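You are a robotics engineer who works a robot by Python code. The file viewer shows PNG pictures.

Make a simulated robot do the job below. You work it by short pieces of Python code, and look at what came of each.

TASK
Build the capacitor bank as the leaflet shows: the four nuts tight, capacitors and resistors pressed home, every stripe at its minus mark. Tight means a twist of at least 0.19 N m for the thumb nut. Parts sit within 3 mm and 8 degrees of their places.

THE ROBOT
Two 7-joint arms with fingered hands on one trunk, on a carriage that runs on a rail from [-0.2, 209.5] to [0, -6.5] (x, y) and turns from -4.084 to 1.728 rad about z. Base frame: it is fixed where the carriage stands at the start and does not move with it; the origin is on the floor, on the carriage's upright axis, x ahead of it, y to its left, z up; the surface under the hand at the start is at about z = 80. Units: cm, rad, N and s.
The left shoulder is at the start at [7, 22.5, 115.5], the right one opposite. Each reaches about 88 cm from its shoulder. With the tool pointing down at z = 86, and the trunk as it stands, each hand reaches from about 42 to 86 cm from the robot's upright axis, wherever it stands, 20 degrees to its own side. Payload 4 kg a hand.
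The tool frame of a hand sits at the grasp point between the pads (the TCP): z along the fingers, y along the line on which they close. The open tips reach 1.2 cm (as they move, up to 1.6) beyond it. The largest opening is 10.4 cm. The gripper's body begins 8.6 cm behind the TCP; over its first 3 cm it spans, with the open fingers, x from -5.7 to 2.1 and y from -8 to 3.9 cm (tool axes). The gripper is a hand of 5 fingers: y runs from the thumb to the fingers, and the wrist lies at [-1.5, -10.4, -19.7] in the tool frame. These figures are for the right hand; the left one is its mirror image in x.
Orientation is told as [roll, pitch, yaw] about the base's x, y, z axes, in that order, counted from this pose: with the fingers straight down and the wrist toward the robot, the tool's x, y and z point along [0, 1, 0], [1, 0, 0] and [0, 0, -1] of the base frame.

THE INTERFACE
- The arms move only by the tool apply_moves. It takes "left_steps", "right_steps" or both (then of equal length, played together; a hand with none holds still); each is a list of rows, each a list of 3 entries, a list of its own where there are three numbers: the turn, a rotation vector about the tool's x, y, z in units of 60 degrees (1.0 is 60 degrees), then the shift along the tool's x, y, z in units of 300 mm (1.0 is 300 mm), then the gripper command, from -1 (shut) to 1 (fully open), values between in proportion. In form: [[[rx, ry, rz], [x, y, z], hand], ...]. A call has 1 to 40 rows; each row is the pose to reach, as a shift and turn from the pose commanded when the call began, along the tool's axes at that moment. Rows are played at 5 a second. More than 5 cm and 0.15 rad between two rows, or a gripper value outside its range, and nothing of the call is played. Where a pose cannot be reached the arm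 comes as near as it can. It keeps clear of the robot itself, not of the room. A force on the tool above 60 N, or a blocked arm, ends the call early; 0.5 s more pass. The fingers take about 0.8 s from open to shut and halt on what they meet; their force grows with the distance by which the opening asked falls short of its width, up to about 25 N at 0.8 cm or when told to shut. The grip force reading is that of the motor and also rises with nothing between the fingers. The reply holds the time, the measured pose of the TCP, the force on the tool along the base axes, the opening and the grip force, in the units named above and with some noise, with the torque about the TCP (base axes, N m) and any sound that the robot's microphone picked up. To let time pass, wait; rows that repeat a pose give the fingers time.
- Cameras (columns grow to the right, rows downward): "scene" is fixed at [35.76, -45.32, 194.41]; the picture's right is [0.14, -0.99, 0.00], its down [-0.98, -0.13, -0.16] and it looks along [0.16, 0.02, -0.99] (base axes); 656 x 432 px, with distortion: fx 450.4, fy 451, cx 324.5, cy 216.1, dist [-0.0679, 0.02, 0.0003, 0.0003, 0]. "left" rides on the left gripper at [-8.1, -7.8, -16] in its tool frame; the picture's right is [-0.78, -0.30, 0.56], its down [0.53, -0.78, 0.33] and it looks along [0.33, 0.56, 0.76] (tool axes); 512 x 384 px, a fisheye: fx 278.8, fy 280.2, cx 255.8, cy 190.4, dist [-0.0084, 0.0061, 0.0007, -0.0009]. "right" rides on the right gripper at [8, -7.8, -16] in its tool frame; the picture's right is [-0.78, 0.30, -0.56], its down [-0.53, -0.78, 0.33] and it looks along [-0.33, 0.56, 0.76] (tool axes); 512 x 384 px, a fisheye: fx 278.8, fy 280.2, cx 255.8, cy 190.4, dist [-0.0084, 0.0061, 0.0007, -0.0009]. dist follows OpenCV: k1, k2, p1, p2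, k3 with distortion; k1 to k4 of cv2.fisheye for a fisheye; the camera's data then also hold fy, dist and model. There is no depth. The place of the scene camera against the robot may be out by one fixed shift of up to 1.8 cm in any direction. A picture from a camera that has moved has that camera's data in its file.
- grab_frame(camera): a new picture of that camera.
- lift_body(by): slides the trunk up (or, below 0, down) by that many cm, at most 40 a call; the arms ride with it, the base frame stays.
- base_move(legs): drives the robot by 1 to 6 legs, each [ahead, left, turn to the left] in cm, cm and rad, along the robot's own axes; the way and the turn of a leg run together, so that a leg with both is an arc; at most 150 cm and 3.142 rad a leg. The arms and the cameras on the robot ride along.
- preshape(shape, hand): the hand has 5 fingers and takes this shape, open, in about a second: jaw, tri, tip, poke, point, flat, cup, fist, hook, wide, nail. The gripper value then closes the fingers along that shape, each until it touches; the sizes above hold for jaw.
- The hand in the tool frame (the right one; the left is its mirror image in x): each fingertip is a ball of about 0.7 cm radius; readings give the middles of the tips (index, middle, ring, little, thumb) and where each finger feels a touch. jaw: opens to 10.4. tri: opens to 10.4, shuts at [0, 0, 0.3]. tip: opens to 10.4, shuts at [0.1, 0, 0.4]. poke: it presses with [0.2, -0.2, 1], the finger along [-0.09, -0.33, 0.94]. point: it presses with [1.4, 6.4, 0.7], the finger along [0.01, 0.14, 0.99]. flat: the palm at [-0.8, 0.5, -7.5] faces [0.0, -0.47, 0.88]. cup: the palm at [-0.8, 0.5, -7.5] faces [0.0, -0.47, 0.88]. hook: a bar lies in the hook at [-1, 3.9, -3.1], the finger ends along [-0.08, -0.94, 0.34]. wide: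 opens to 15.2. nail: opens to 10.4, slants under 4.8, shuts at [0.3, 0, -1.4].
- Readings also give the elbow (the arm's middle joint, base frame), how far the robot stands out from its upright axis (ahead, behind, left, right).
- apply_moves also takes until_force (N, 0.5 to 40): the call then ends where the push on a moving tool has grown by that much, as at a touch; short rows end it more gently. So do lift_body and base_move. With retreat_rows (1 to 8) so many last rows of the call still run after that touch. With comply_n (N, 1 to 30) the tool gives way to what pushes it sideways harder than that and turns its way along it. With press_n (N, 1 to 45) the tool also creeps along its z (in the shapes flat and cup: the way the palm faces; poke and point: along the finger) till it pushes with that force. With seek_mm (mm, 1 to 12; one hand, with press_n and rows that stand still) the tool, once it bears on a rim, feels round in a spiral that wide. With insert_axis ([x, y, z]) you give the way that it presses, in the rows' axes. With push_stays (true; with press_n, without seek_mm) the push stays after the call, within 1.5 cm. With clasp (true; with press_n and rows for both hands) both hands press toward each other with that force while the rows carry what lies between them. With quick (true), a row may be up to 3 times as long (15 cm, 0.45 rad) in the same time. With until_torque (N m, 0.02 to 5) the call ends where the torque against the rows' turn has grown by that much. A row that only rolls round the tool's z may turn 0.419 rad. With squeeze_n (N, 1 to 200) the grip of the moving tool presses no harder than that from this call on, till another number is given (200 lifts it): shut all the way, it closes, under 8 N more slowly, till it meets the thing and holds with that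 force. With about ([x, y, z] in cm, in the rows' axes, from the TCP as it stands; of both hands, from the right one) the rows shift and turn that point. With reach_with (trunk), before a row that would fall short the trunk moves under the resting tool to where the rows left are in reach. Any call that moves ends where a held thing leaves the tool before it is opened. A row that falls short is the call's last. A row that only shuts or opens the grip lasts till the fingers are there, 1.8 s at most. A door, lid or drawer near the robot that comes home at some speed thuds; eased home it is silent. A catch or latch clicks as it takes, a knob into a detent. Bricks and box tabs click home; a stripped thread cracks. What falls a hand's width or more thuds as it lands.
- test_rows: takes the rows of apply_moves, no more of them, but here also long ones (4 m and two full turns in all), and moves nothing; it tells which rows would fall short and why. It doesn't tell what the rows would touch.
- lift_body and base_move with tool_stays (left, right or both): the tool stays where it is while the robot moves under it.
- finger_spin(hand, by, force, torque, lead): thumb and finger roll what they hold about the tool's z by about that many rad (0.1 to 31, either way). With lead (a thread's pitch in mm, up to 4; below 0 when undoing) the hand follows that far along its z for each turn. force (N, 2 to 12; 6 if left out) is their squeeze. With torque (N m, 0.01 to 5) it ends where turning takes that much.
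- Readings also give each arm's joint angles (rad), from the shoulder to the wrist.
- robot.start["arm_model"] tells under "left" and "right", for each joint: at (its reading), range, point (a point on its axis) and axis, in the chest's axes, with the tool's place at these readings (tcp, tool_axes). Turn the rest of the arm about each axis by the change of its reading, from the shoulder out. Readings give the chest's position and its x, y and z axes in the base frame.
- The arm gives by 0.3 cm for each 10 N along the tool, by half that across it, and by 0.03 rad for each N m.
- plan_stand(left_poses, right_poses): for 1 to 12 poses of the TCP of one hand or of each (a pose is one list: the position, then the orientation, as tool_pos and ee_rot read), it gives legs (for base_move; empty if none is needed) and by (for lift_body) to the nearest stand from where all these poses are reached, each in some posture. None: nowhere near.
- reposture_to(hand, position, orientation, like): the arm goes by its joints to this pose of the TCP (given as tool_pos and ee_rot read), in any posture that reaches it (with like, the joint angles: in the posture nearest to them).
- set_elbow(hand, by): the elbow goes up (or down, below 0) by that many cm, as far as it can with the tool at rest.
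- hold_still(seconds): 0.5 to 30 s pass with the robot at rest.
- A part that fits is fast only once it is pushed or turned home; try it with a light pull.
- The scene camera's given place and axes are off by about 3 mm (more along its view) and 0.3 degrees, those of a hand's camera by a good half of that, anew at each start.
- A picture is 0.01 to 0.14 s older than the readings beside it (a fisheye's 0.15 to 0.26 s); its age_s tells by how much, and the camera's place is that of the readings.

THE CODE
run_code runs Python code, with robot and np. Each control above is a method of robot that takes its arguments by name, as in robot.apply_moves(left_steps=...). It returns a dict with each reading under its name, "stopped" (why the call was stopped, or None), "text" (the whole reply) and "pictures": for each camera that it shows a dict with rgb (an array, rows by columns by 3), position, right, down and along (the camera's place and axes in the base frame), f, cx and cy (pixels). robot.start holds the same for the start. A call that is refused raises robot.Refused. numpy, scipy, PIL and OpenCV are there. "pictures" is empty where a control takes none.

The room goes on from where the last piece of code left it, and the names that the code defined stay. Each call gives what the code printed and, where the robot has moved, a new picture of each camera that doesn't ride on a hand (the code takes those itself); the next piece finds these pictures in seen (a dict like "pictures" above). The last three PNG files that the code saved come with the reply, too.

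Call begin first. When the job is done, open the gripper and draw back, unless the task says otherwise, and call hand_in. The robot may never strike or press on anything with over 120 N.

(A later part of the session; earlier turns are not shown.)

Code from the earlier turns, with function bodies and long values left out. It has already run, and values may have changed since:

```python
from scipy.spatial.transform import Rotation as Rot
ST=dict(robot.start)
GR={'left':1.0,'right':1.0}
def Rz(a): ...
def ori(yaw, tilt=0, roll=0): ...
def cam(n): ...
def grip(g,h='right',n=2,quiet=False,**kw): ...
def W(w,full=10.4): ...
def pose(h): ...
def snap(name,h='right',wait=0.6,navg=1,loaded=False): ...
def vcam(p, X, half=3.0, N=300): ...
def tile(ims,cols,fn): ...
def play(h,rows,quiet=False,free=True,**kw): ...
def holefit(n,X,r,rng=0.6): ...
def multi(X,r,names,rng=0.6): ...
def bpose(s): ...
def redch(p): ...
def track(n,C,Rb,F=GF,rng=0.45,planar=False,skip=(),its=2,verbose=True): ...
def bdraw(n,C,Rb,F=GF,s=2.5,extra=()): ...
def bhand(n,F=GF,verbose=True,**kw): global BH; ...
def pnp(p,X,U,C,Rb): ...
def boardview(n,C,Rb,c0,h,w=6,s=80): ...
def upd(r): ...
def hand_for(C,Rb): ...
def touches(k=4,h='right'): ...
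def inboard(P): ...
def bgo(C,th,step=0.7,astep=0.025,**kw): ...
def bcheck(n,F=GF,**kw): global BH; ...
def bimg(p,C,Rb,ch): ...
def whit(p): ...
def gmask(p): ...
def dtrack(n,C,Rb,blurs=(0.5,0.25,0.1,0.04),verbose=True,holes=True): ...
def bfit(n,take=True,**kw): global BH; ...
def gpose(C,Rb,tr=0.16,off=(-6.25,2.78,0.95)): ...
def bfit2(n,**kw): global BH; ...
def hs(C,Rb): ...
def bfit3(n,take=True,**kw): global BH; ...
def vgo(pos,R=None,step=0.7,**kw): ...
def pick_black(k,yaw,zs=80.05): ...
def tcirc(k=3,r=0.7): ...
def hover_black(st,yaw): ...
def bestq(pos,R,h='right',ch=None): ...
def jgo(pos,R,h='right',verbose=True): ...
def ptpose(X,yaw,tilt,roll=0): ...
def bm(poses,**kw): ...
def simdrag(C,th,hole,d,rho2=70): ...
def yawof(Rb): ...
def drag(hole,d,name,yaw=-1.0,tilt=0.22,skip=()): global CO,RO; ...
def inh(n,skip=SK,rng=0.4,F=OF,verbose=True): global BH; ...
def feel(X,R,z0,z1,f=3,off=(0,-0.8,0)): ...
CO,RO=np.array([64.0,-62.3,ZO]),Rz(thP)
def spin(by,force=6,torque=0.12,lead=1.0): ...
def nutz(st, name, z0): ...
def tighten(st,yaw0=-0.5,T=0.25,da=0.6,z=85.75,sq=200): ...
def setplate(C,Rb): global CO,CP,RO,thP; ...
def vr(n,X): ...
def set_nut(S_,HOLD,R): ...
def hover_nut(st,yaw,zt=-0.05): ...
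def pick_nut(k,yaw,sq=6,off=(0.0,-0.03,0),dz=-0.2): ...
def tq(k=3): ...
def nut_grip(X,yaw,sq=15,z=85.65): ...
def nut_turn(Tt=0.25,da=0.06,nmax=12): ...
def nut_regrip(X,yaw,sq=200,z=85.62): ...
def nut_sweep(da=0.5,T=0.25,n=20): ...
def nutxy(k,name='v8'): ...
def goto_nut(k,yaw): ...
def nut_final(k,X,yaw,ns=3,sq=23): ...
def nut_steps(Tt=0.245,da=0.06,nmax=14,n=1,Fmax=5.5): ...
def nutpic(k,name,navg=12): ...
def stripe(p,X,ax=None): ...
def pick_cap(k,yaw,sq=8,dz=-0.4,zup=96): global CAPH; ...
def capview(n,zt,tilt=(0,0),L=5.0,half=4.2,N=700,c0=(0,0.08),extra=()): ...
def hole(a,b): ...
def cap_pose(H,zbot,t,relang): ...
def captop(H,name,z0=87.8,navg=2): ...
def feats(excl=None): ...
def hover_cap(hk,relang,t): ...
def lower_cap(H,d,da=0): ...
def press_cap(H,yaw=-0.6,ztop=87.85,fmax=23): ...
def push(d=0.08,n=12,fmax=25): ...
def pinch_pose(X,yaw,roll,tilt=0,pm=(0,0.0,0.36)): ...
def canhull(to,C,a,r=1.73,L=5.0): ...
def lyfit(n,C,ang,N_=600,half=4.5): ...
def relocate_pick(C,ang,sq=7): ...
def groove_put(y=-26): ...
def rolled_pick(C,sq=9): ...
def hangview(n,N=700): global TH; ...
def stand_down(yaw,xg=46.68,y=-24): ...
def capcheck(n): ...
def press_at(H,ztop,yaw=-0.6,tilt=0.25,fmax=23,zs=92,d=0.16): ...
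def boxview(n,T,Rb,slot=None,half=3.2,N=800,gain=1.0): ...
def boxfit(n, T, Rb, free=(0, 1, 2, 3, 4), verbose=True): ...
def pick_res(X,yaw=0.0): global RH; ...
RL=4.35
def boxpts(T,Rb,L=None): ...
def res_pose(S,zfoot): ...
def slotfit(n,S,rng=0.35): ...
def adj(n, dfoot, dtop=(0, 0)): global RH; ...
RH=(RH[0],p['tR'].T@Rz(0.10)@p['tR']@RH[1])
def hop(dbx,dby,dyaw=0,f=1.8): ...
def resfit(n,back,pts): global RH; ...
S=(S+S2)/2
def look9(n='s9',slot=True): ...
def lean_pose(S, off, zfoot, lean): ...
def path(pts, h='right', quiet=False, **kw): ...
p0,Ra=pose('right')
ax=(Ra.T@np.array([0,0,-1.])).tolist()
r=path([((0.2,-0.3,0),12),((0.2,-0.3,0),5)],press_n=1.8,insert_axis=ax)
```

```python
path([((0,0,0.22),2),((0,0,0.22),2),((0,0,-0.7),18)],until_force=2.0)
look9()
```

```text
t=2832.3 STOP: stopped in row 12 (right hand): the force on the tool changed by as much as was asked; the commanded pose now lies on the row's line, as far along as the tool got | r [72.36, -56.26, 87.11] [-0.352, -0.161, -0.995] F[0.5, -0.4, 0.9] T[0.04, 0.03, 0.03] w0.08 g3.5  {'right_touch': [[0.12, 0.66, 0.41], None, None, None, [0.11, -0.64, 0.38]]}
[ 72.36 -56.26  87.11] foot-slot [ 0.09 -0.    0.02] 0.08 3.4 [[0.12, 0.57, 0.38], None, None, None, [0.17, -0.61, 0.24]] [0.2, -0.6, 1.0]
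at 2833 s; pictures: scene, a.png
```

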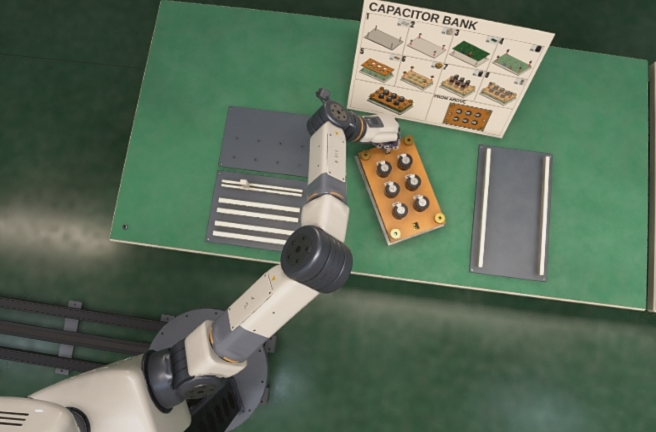

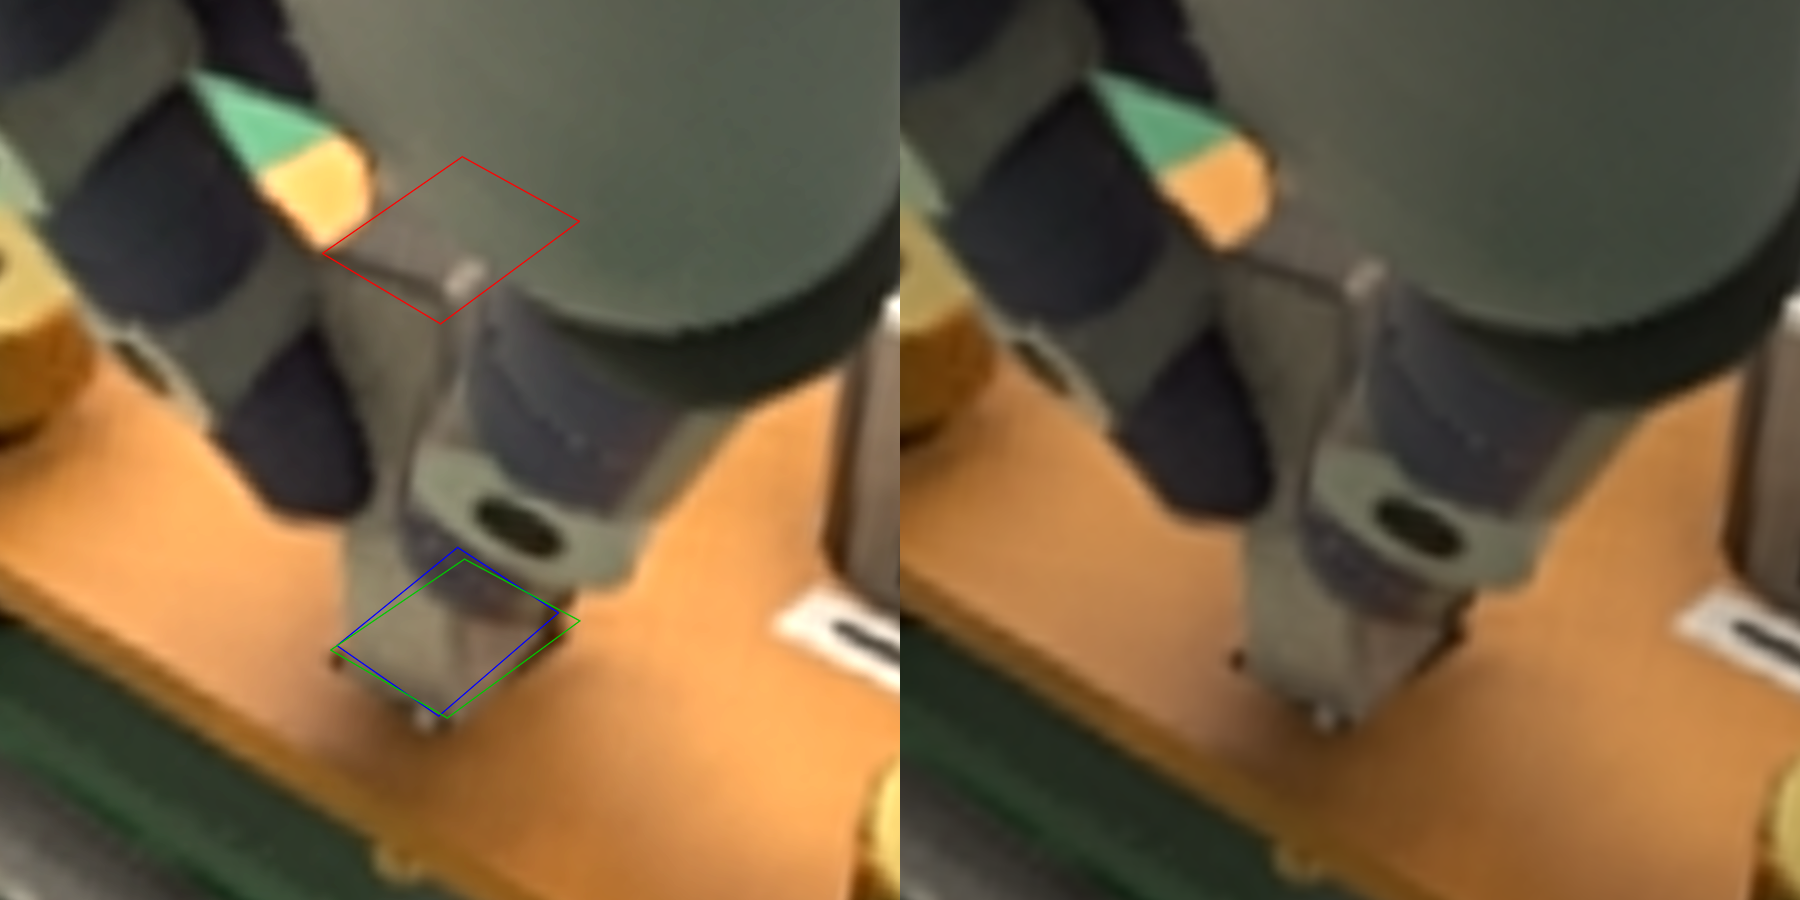

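```python
path([((0,0,0.25),2),((0,0,0.25),3,(0.04,-0.04,-0.11)),((0,0,0.25),1,(0.04,-0.04,-0.11))])
RH=(RH[0],RH[1]@Rz(0.11))
look9()
```

```text
t=2834.5 | r [72.32, -56.48, 87.38] [-0.311, -0.131, -1.109] F[-0.4, 0.9, 0.2] T[0.01, 0.02, 0.03] w0.08 g3.8  {'right_touch': [[0.23, 0.55, 0.36], None, None, None, [0.03, -0.69, 0.29]]}
[ 72.35 -56.48  87.39] foot-slot [ 0.13 -0.08  0.24] 0.08 3.5 [[0.21, 0.47, 0.42], None, None, None, [0.12, -0.66, 0.31]] [-0.6, -0.8, -0.4]
at 2835 s; pictures: scene, a.png
```

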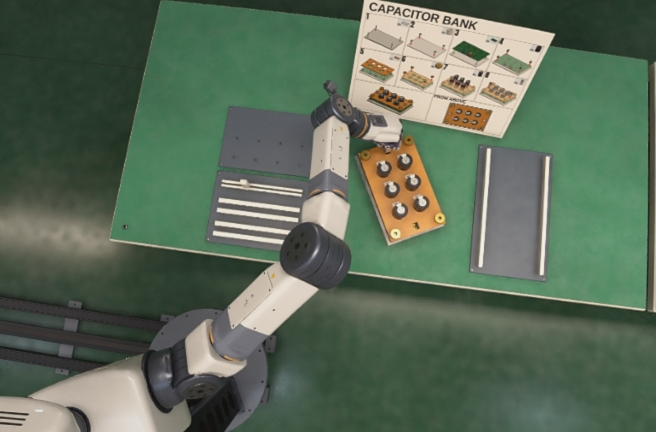

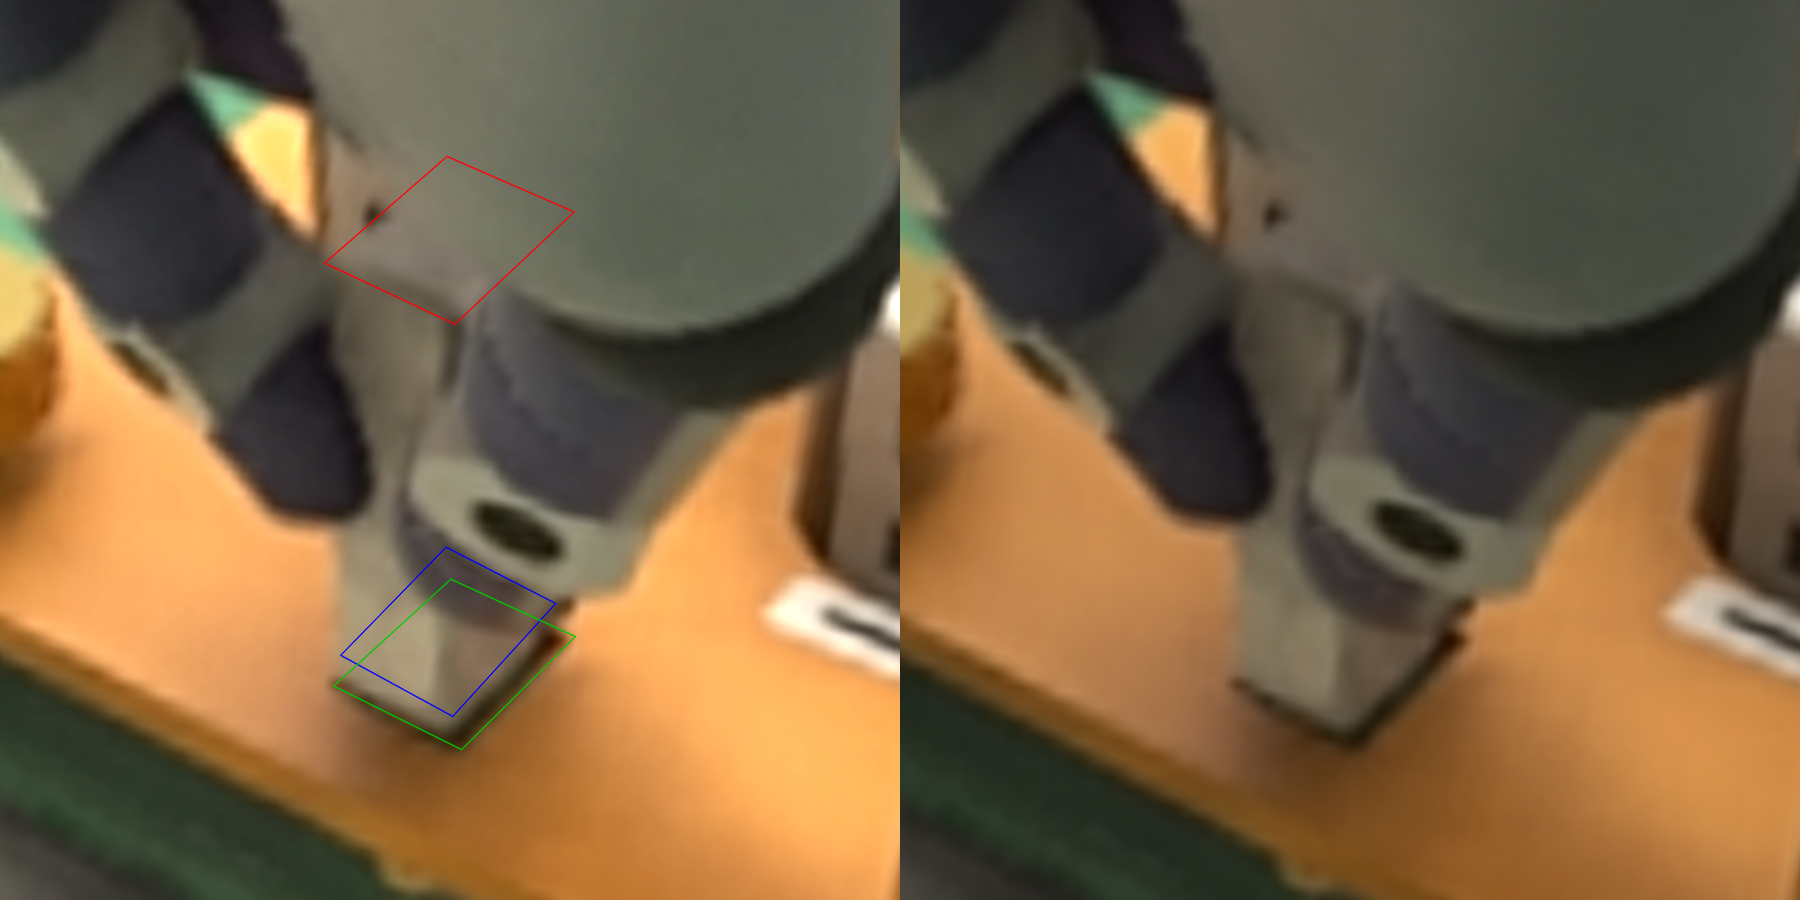

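```python
path([((0.02,-0.12,0),2),((0.02,-0.12,-1.2),24)],until_force=1.8)
look9()
```

```text
t=2837.6 STOP: stopped in row 10 (right hand): the force on the tool changed by as much as was asked; the commanded pose now lies on the row's line, as far along as the tool got | r [72.2, -56.57, 87.12] [-0.31, -0.131, -1.107] F[-0.6, 0.0, 0.4] T[0.04, -0.04, -0.02] w0.07 g3.3  {'right_touch': [[0.25, 0.65, 0.34], None, None, None, [0.09, -0.59, 0.31]]}
[ 72.2  -56.57  87.12] foot-slot [ 0.13 -0.24  0.05] 0.07 3.1 [[0.2, 0.62, 0.35], None, None, None, [0.06, -0.61, 0.25]] [0.3, -0.1, 0.4]
at 2838 s; pictures: scene, a.png
```

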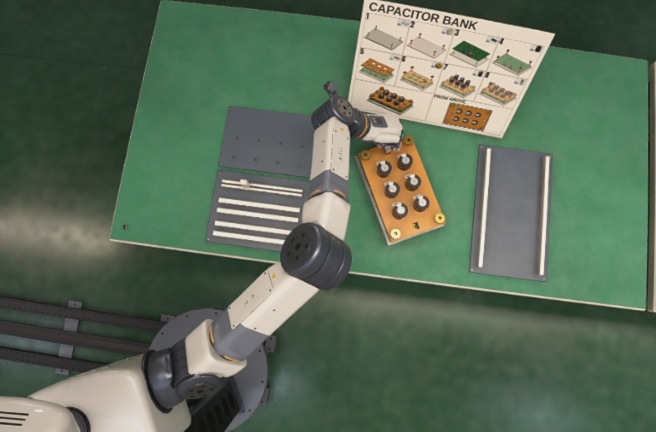

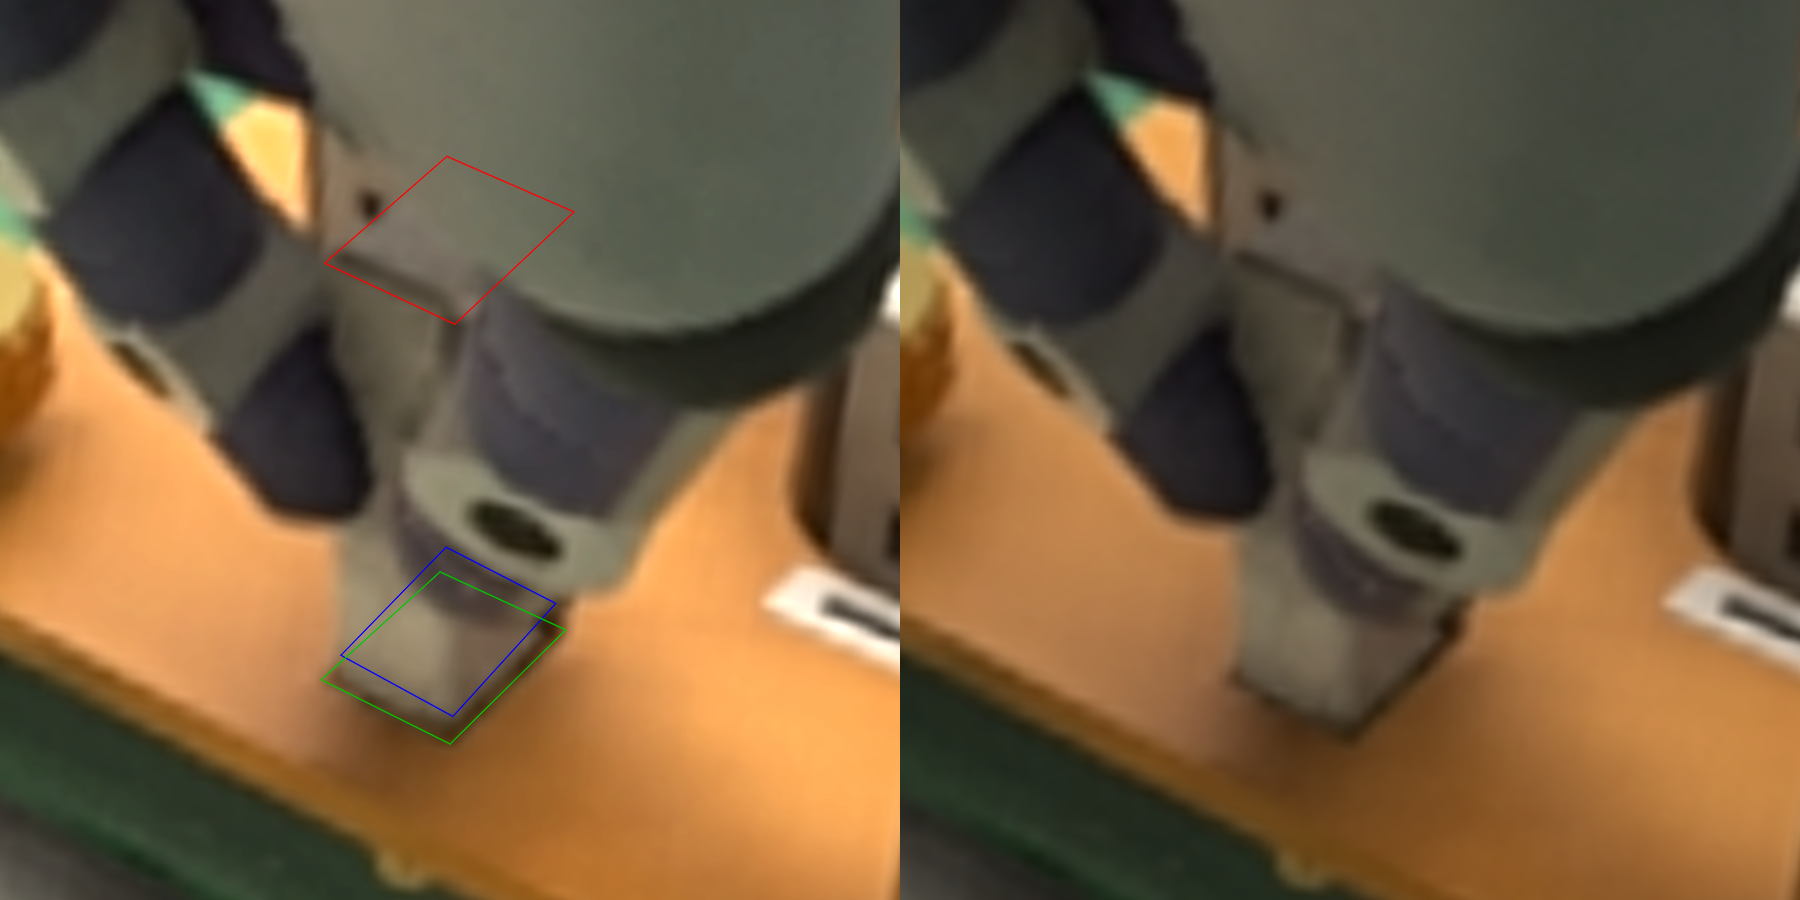

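```python
path([((-0.07,0.02,0.1),2),((-0.07,0.02,-1.0),20)],until_force=2.2)
look9()
```

```text
t=2840.5 STOP: stopped in row 9 (right hand): the force on the tool changed by as much as was asked; the commanded pose now lies on the row's line, as far along as the tool got | r [72.41, -56.49, 87.12] [-0.31, -0.131, -1.107] F[0.4, 0.2, 0.2] T[-0.02, 0.0, -0.01] w0.28 g3.4  {'right_touch': [[0.16, 0.58, 0.36], None, None, None, [0.12, -0.58, 0.31]]}
[ 72.41 -56.49  87.12] foot-slot [ 0.23 -0.14  0.03] 0.28 3.2 [[0.0, 0.42, 0.34], None, None, None, [0.14, -0.71, 0.34]] [-0.7, 0.5, 1.7]
at 2841 s; pictures: scene, a.png
```

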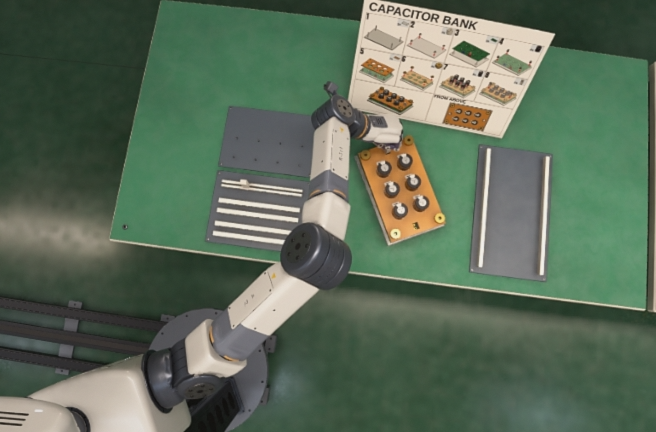

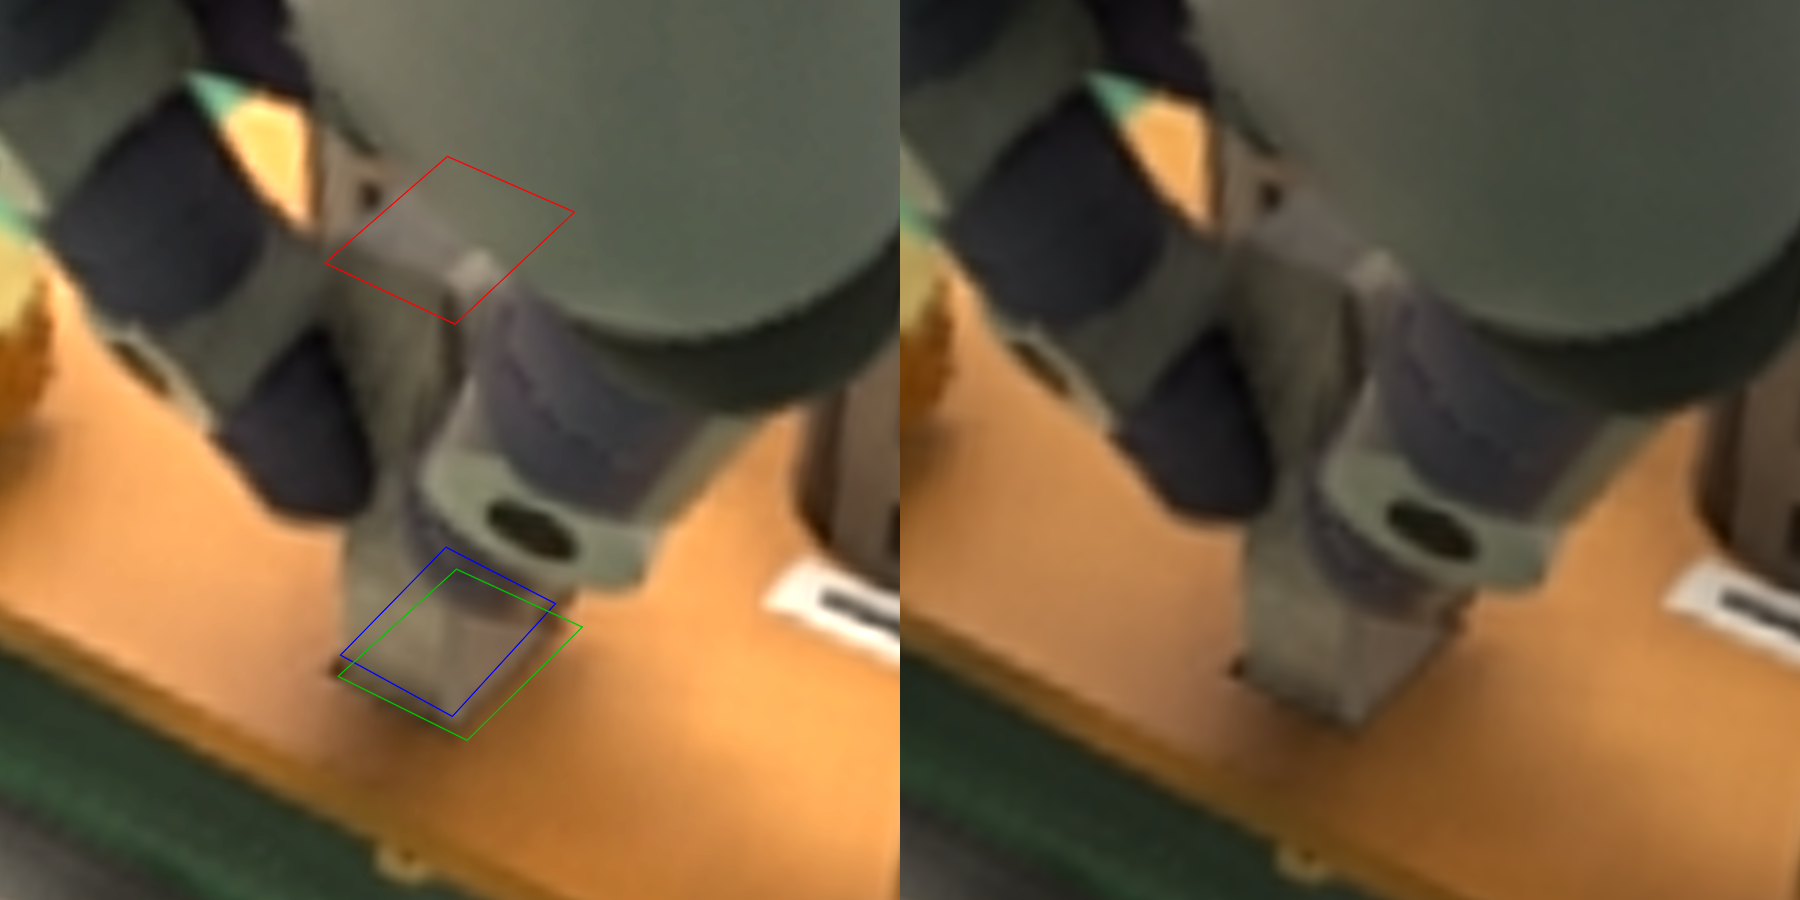

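```python
def stir(r0,r1,yamp=0.05,f=1.2,n=40,per=8,c=(0,0)):
    p0,Ra=pose('right');ax=(Ra.T@np.array([0,0,-1.])).tolist();pts=[]
    for i in range(n-1):
        r_=r0+(r1-r0)*i/(n-2);a=2*np.pi*i/per
        pts.append(((c[0]+r_*np.cos(a),c[1]+r_*np.sin(a),0),1,(0,0,yamp*np.sin(2*np.pi*i/13))))
    pts.append(((c[0],c[1],0),1,(0,0,0)))
    return path(pts,press_n=f,insert_axis=ax)
stir(0.06,0.2,c=(0.02,0.03))
look9()
```

```text
t=2849.5 | r [72.27, -56.56, 86.26] [-0.31, -0.129, -1.112] F[-0.6, 0.7, -0.4] T[0.01, 0.0, 0.01] w0.28 g3.8  {'right_touch': [[0.12, 0.5, 0.37], None, None, None, [-0.01, -0.72, 0.28]]}
[ 72.27 -56.56  86.26] foot-slot [ 0.18 -0.19 -0.74] 0.28 3.5 [[0.22, 0.57, 0.41], None, None, None, [-0.04, -0.74, 0.26]] [-0.3, -0.4, -0.3]
at 2850 s; pictures: scene, a.png
```

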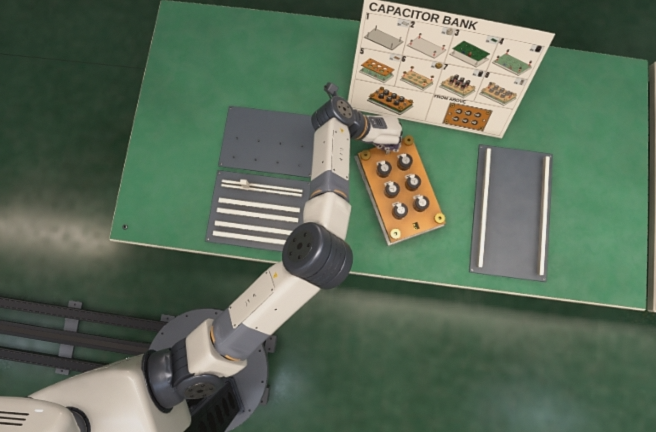

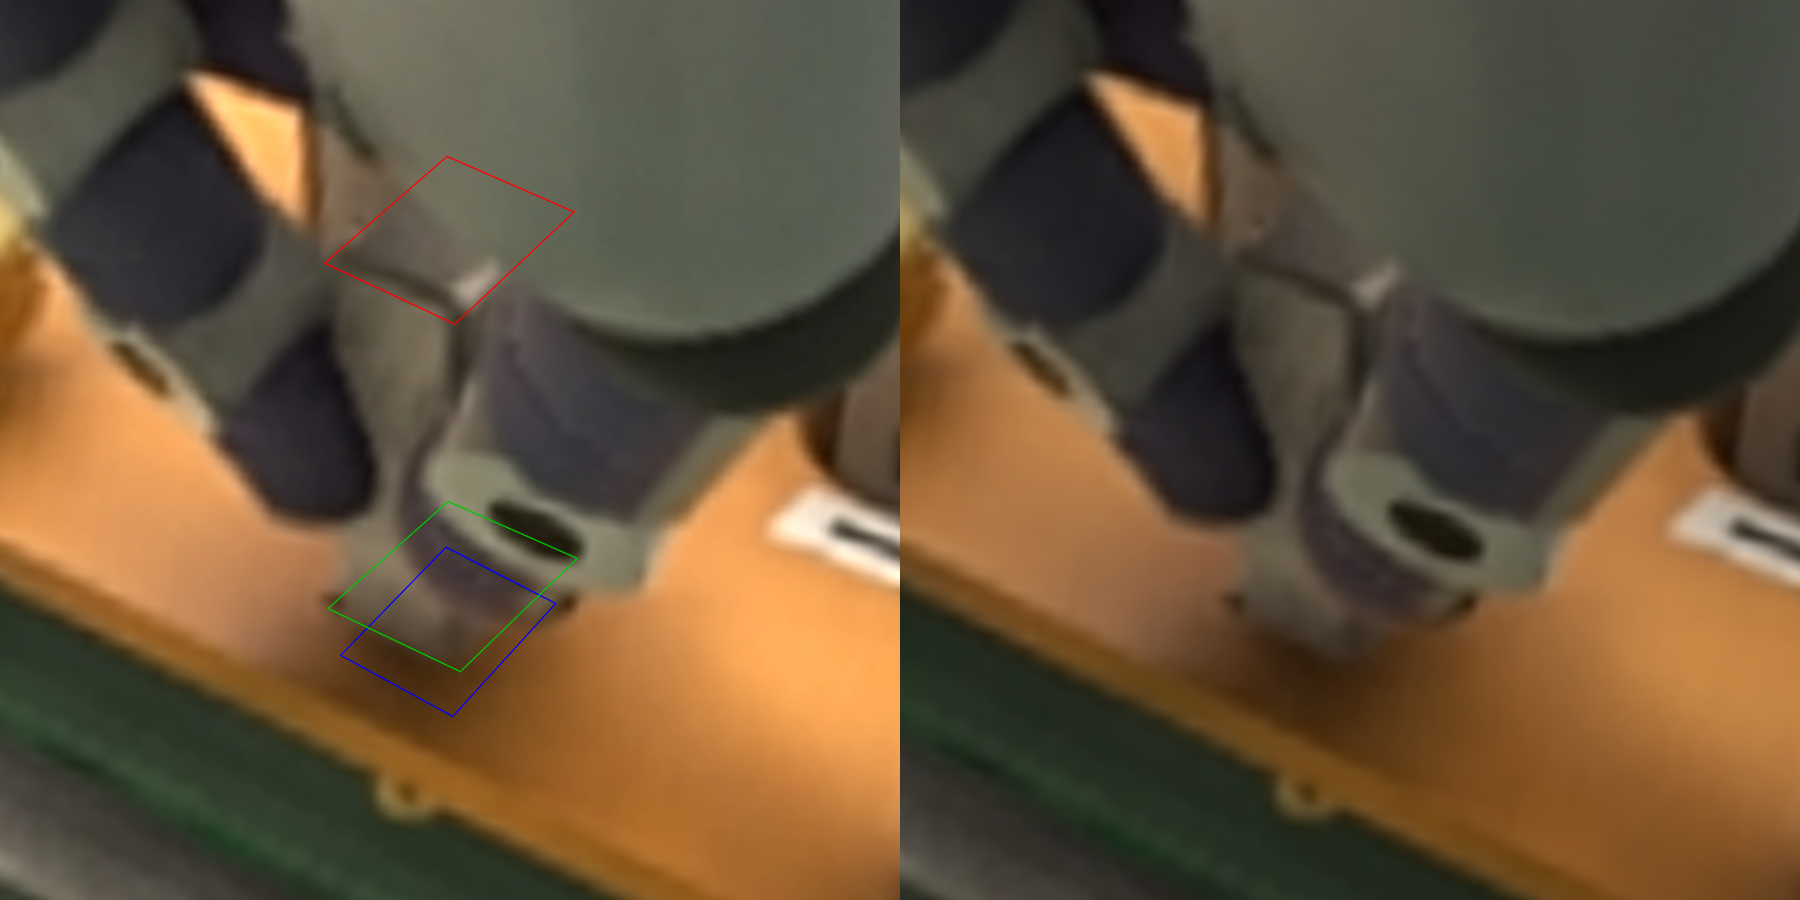

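```python
def upview(zfoot,n='s9',loaded=True):
    snap(n,navg=5,loaded=loaded);p=cam(n);T=np.array([S[0],S[1],zfoot+RL])
    tc=[t for t in ST['right_touch'] if t is not None] if ST.get('right_touch') else []
    if tc: print('pinch centre in plate axes',(RO.T@(p['tp']+p['tR']@np.mean(tc,0)-S)).round(2))
    print('tcp',(RO.T@(p['tp']-S)).round(2),(RO.T@p['tR']).round(2),ST['right_contact_force'])
    tile([boxview(n,T,RO,S,half=3.6,N=900,gain=1.3),vcam(p,T-RO[:,2]*2.2,3.6,900)[0]],2,'a.png')
upview(83.4)
xr,xa=vr('s9',S);print(RO.T@xr,RO.T@xa)
```

```text
pinch centre in plate axes [-0.08  0.68  1.7 ]
tcp [-0.01  0.65  2.06] [[ 0.05  0.99  0.12]
 [ 0.95 -0.01 -0.31]
 [-0.3   0.13 -0.94]] [0.0, -0.5, 1.1]
[-0.81913069 -0.57360694  0.        ] [ 0.57360694 -0.81913069  0.        ]
at 2851 s; pictures: scene, a.png
```

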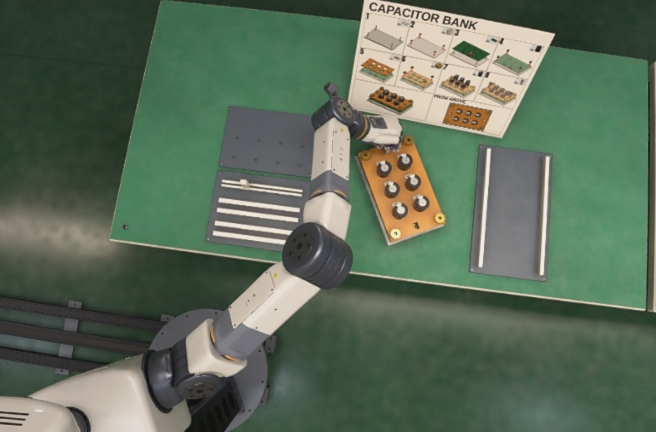

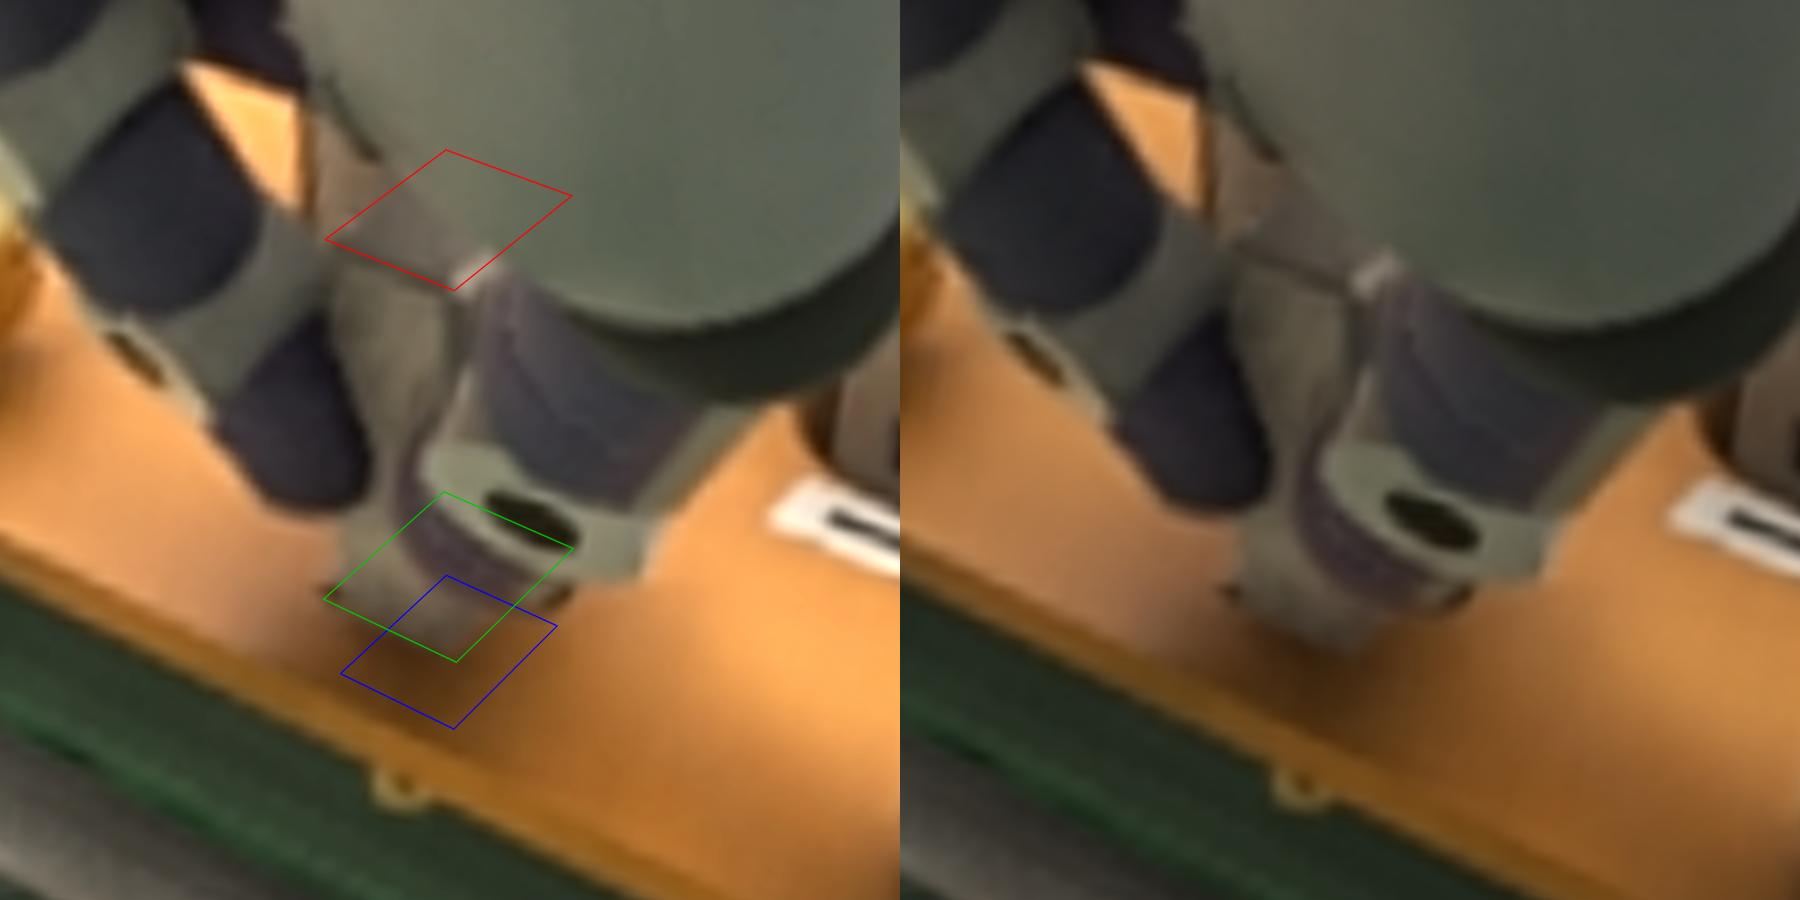

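```python
path([((0.04,0,-0.8),16)],until_force=2.2)
upview(82.8)
```

```text
t=2854.1 | r [72.52, -56.72, 85.62] [-0.31, -0.131, -1.114] F[1.3, 0.6, 3.8] T[0.01, -0.07, 0.02] w0.25 g2.6  
pinch centre in plate axes [0.11 0.53 0.92]
tcp [0.08 0.8  1.39] [[ 0.05  0.99  0.12]
 [ 0.95 -0.02 -0.31]
 [-0.3   0.13 -0.94]] [2.1, 0.6, 1.7]
at 2855 s; pictures: scene, a.png
```

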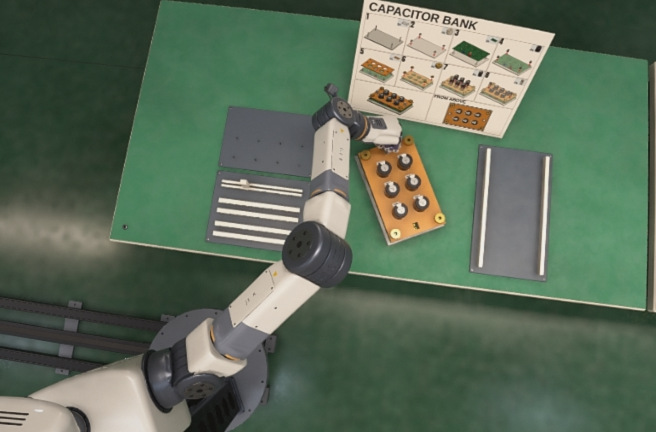

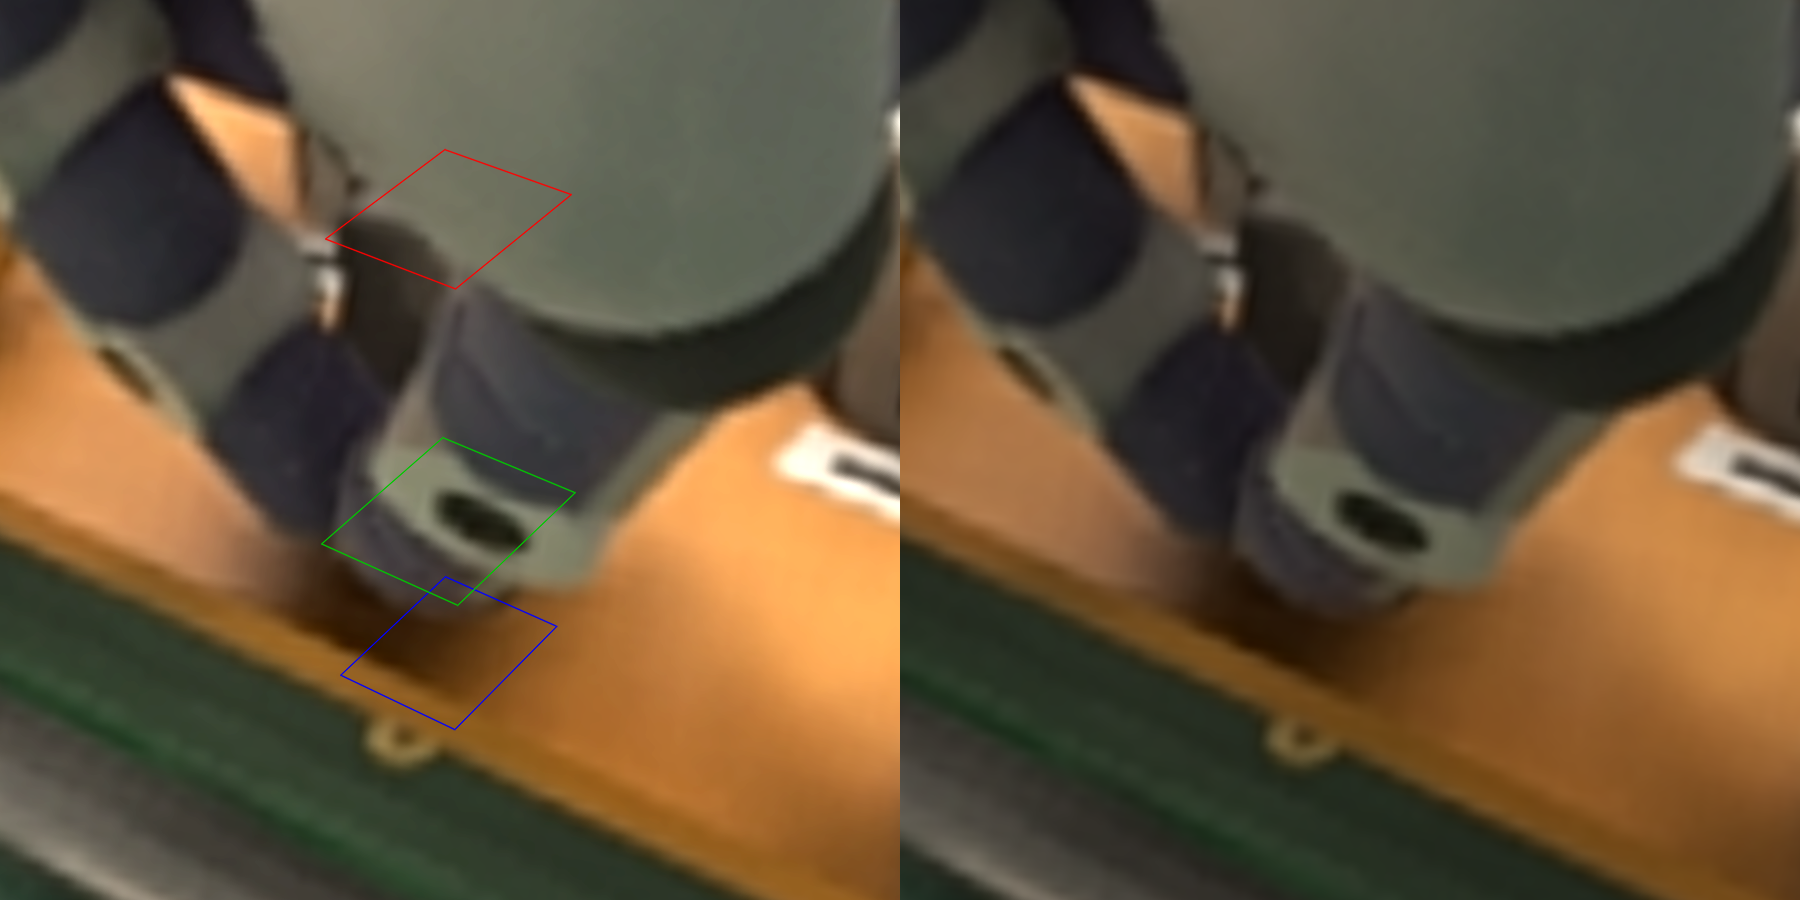

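```python
path([((0,0.25,0.25),3)])
grip(W(2.6),n=3)
path([((0,0.5,3.0),8)])
p0,R=pose('right')
vgo([72.2,-56.6,91.5],ori(-1.098),0.5)
upview(82.8,loaded=False)
```

```text
t=2856.0 | r [72.59, -56.64, 85.75] [-0.31, -0.13, -1.104] F[-0.3, 0.0, 0.1] T[-0.01, -0.02, 0.01] w0.20 g3.3  {'right_touch': [[-0.24, 0.24, 0.68], None, None, None, [-0.31, -0.51, 0.62]]}
w 2.74 f 0.1 [[-0.01, 2.04, 0.45], [-0.95, -0.44, -4.66], [-2.46, -0.75, -5.52], [-3.58, -0.89, -6.22], [0.03, -2.06, 0.42]] [0.2, 0.6, 0.7] {}
t=2859.4 | r [72.95, -56.4, 88.85] [-0.31, -0.13, -1.104] F[0.7, -0.7, -0.1] T[0.01, -0.04, 0.0] w2.70 g0.1  
tcp [-0.06  0.61  7.3 ] [[ 0.  1.  0.]
 [ 1. -0. -0.]
 [-0.  0. -1.]] [0.5, 0.5, 0.5]
at 2862 s; pictures: scene, a.png
```

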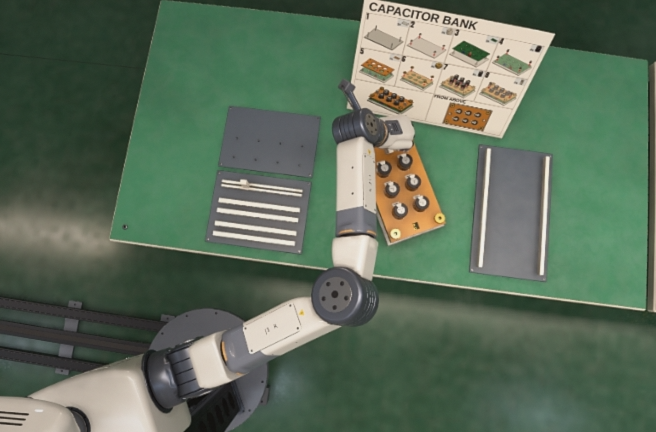

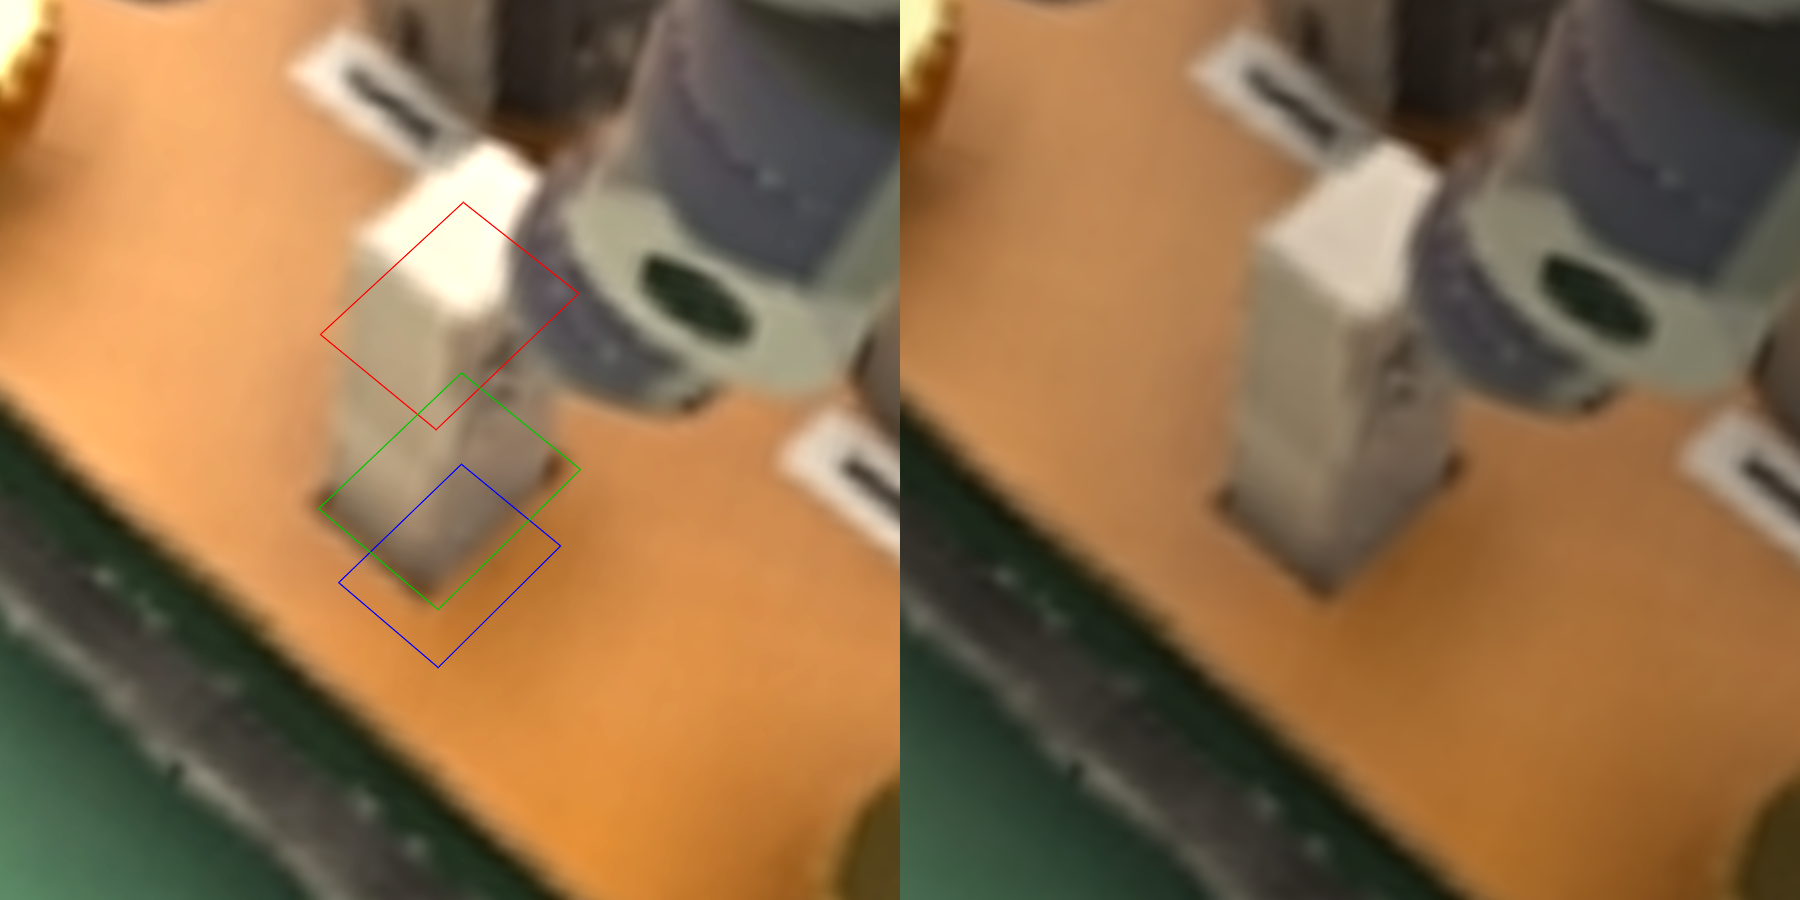

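```python
grip(W(5),n=3,quiet=True)
vgo([71.0,-57.6,93.5],ori(-1.098),0.8);snap('r_a',navg=4)
vgo([71.5,-58.5,93.5],ori(-0.4),0.8);snap('r_b',navg=4)
vgo([72.5,-58.5,93.5],ori(0.3),0.8);snap('r_c',navg=4)
T=np.array([S[0],S[1],82.8+RL])
tile([boxview(n,T,RO,S,half=3.2,N=660,gain=1.1) for n in ['r_a','r_b','r_c']],3,'a.png')
```

```text
at 2873 s; pictures: scene, a.png
```

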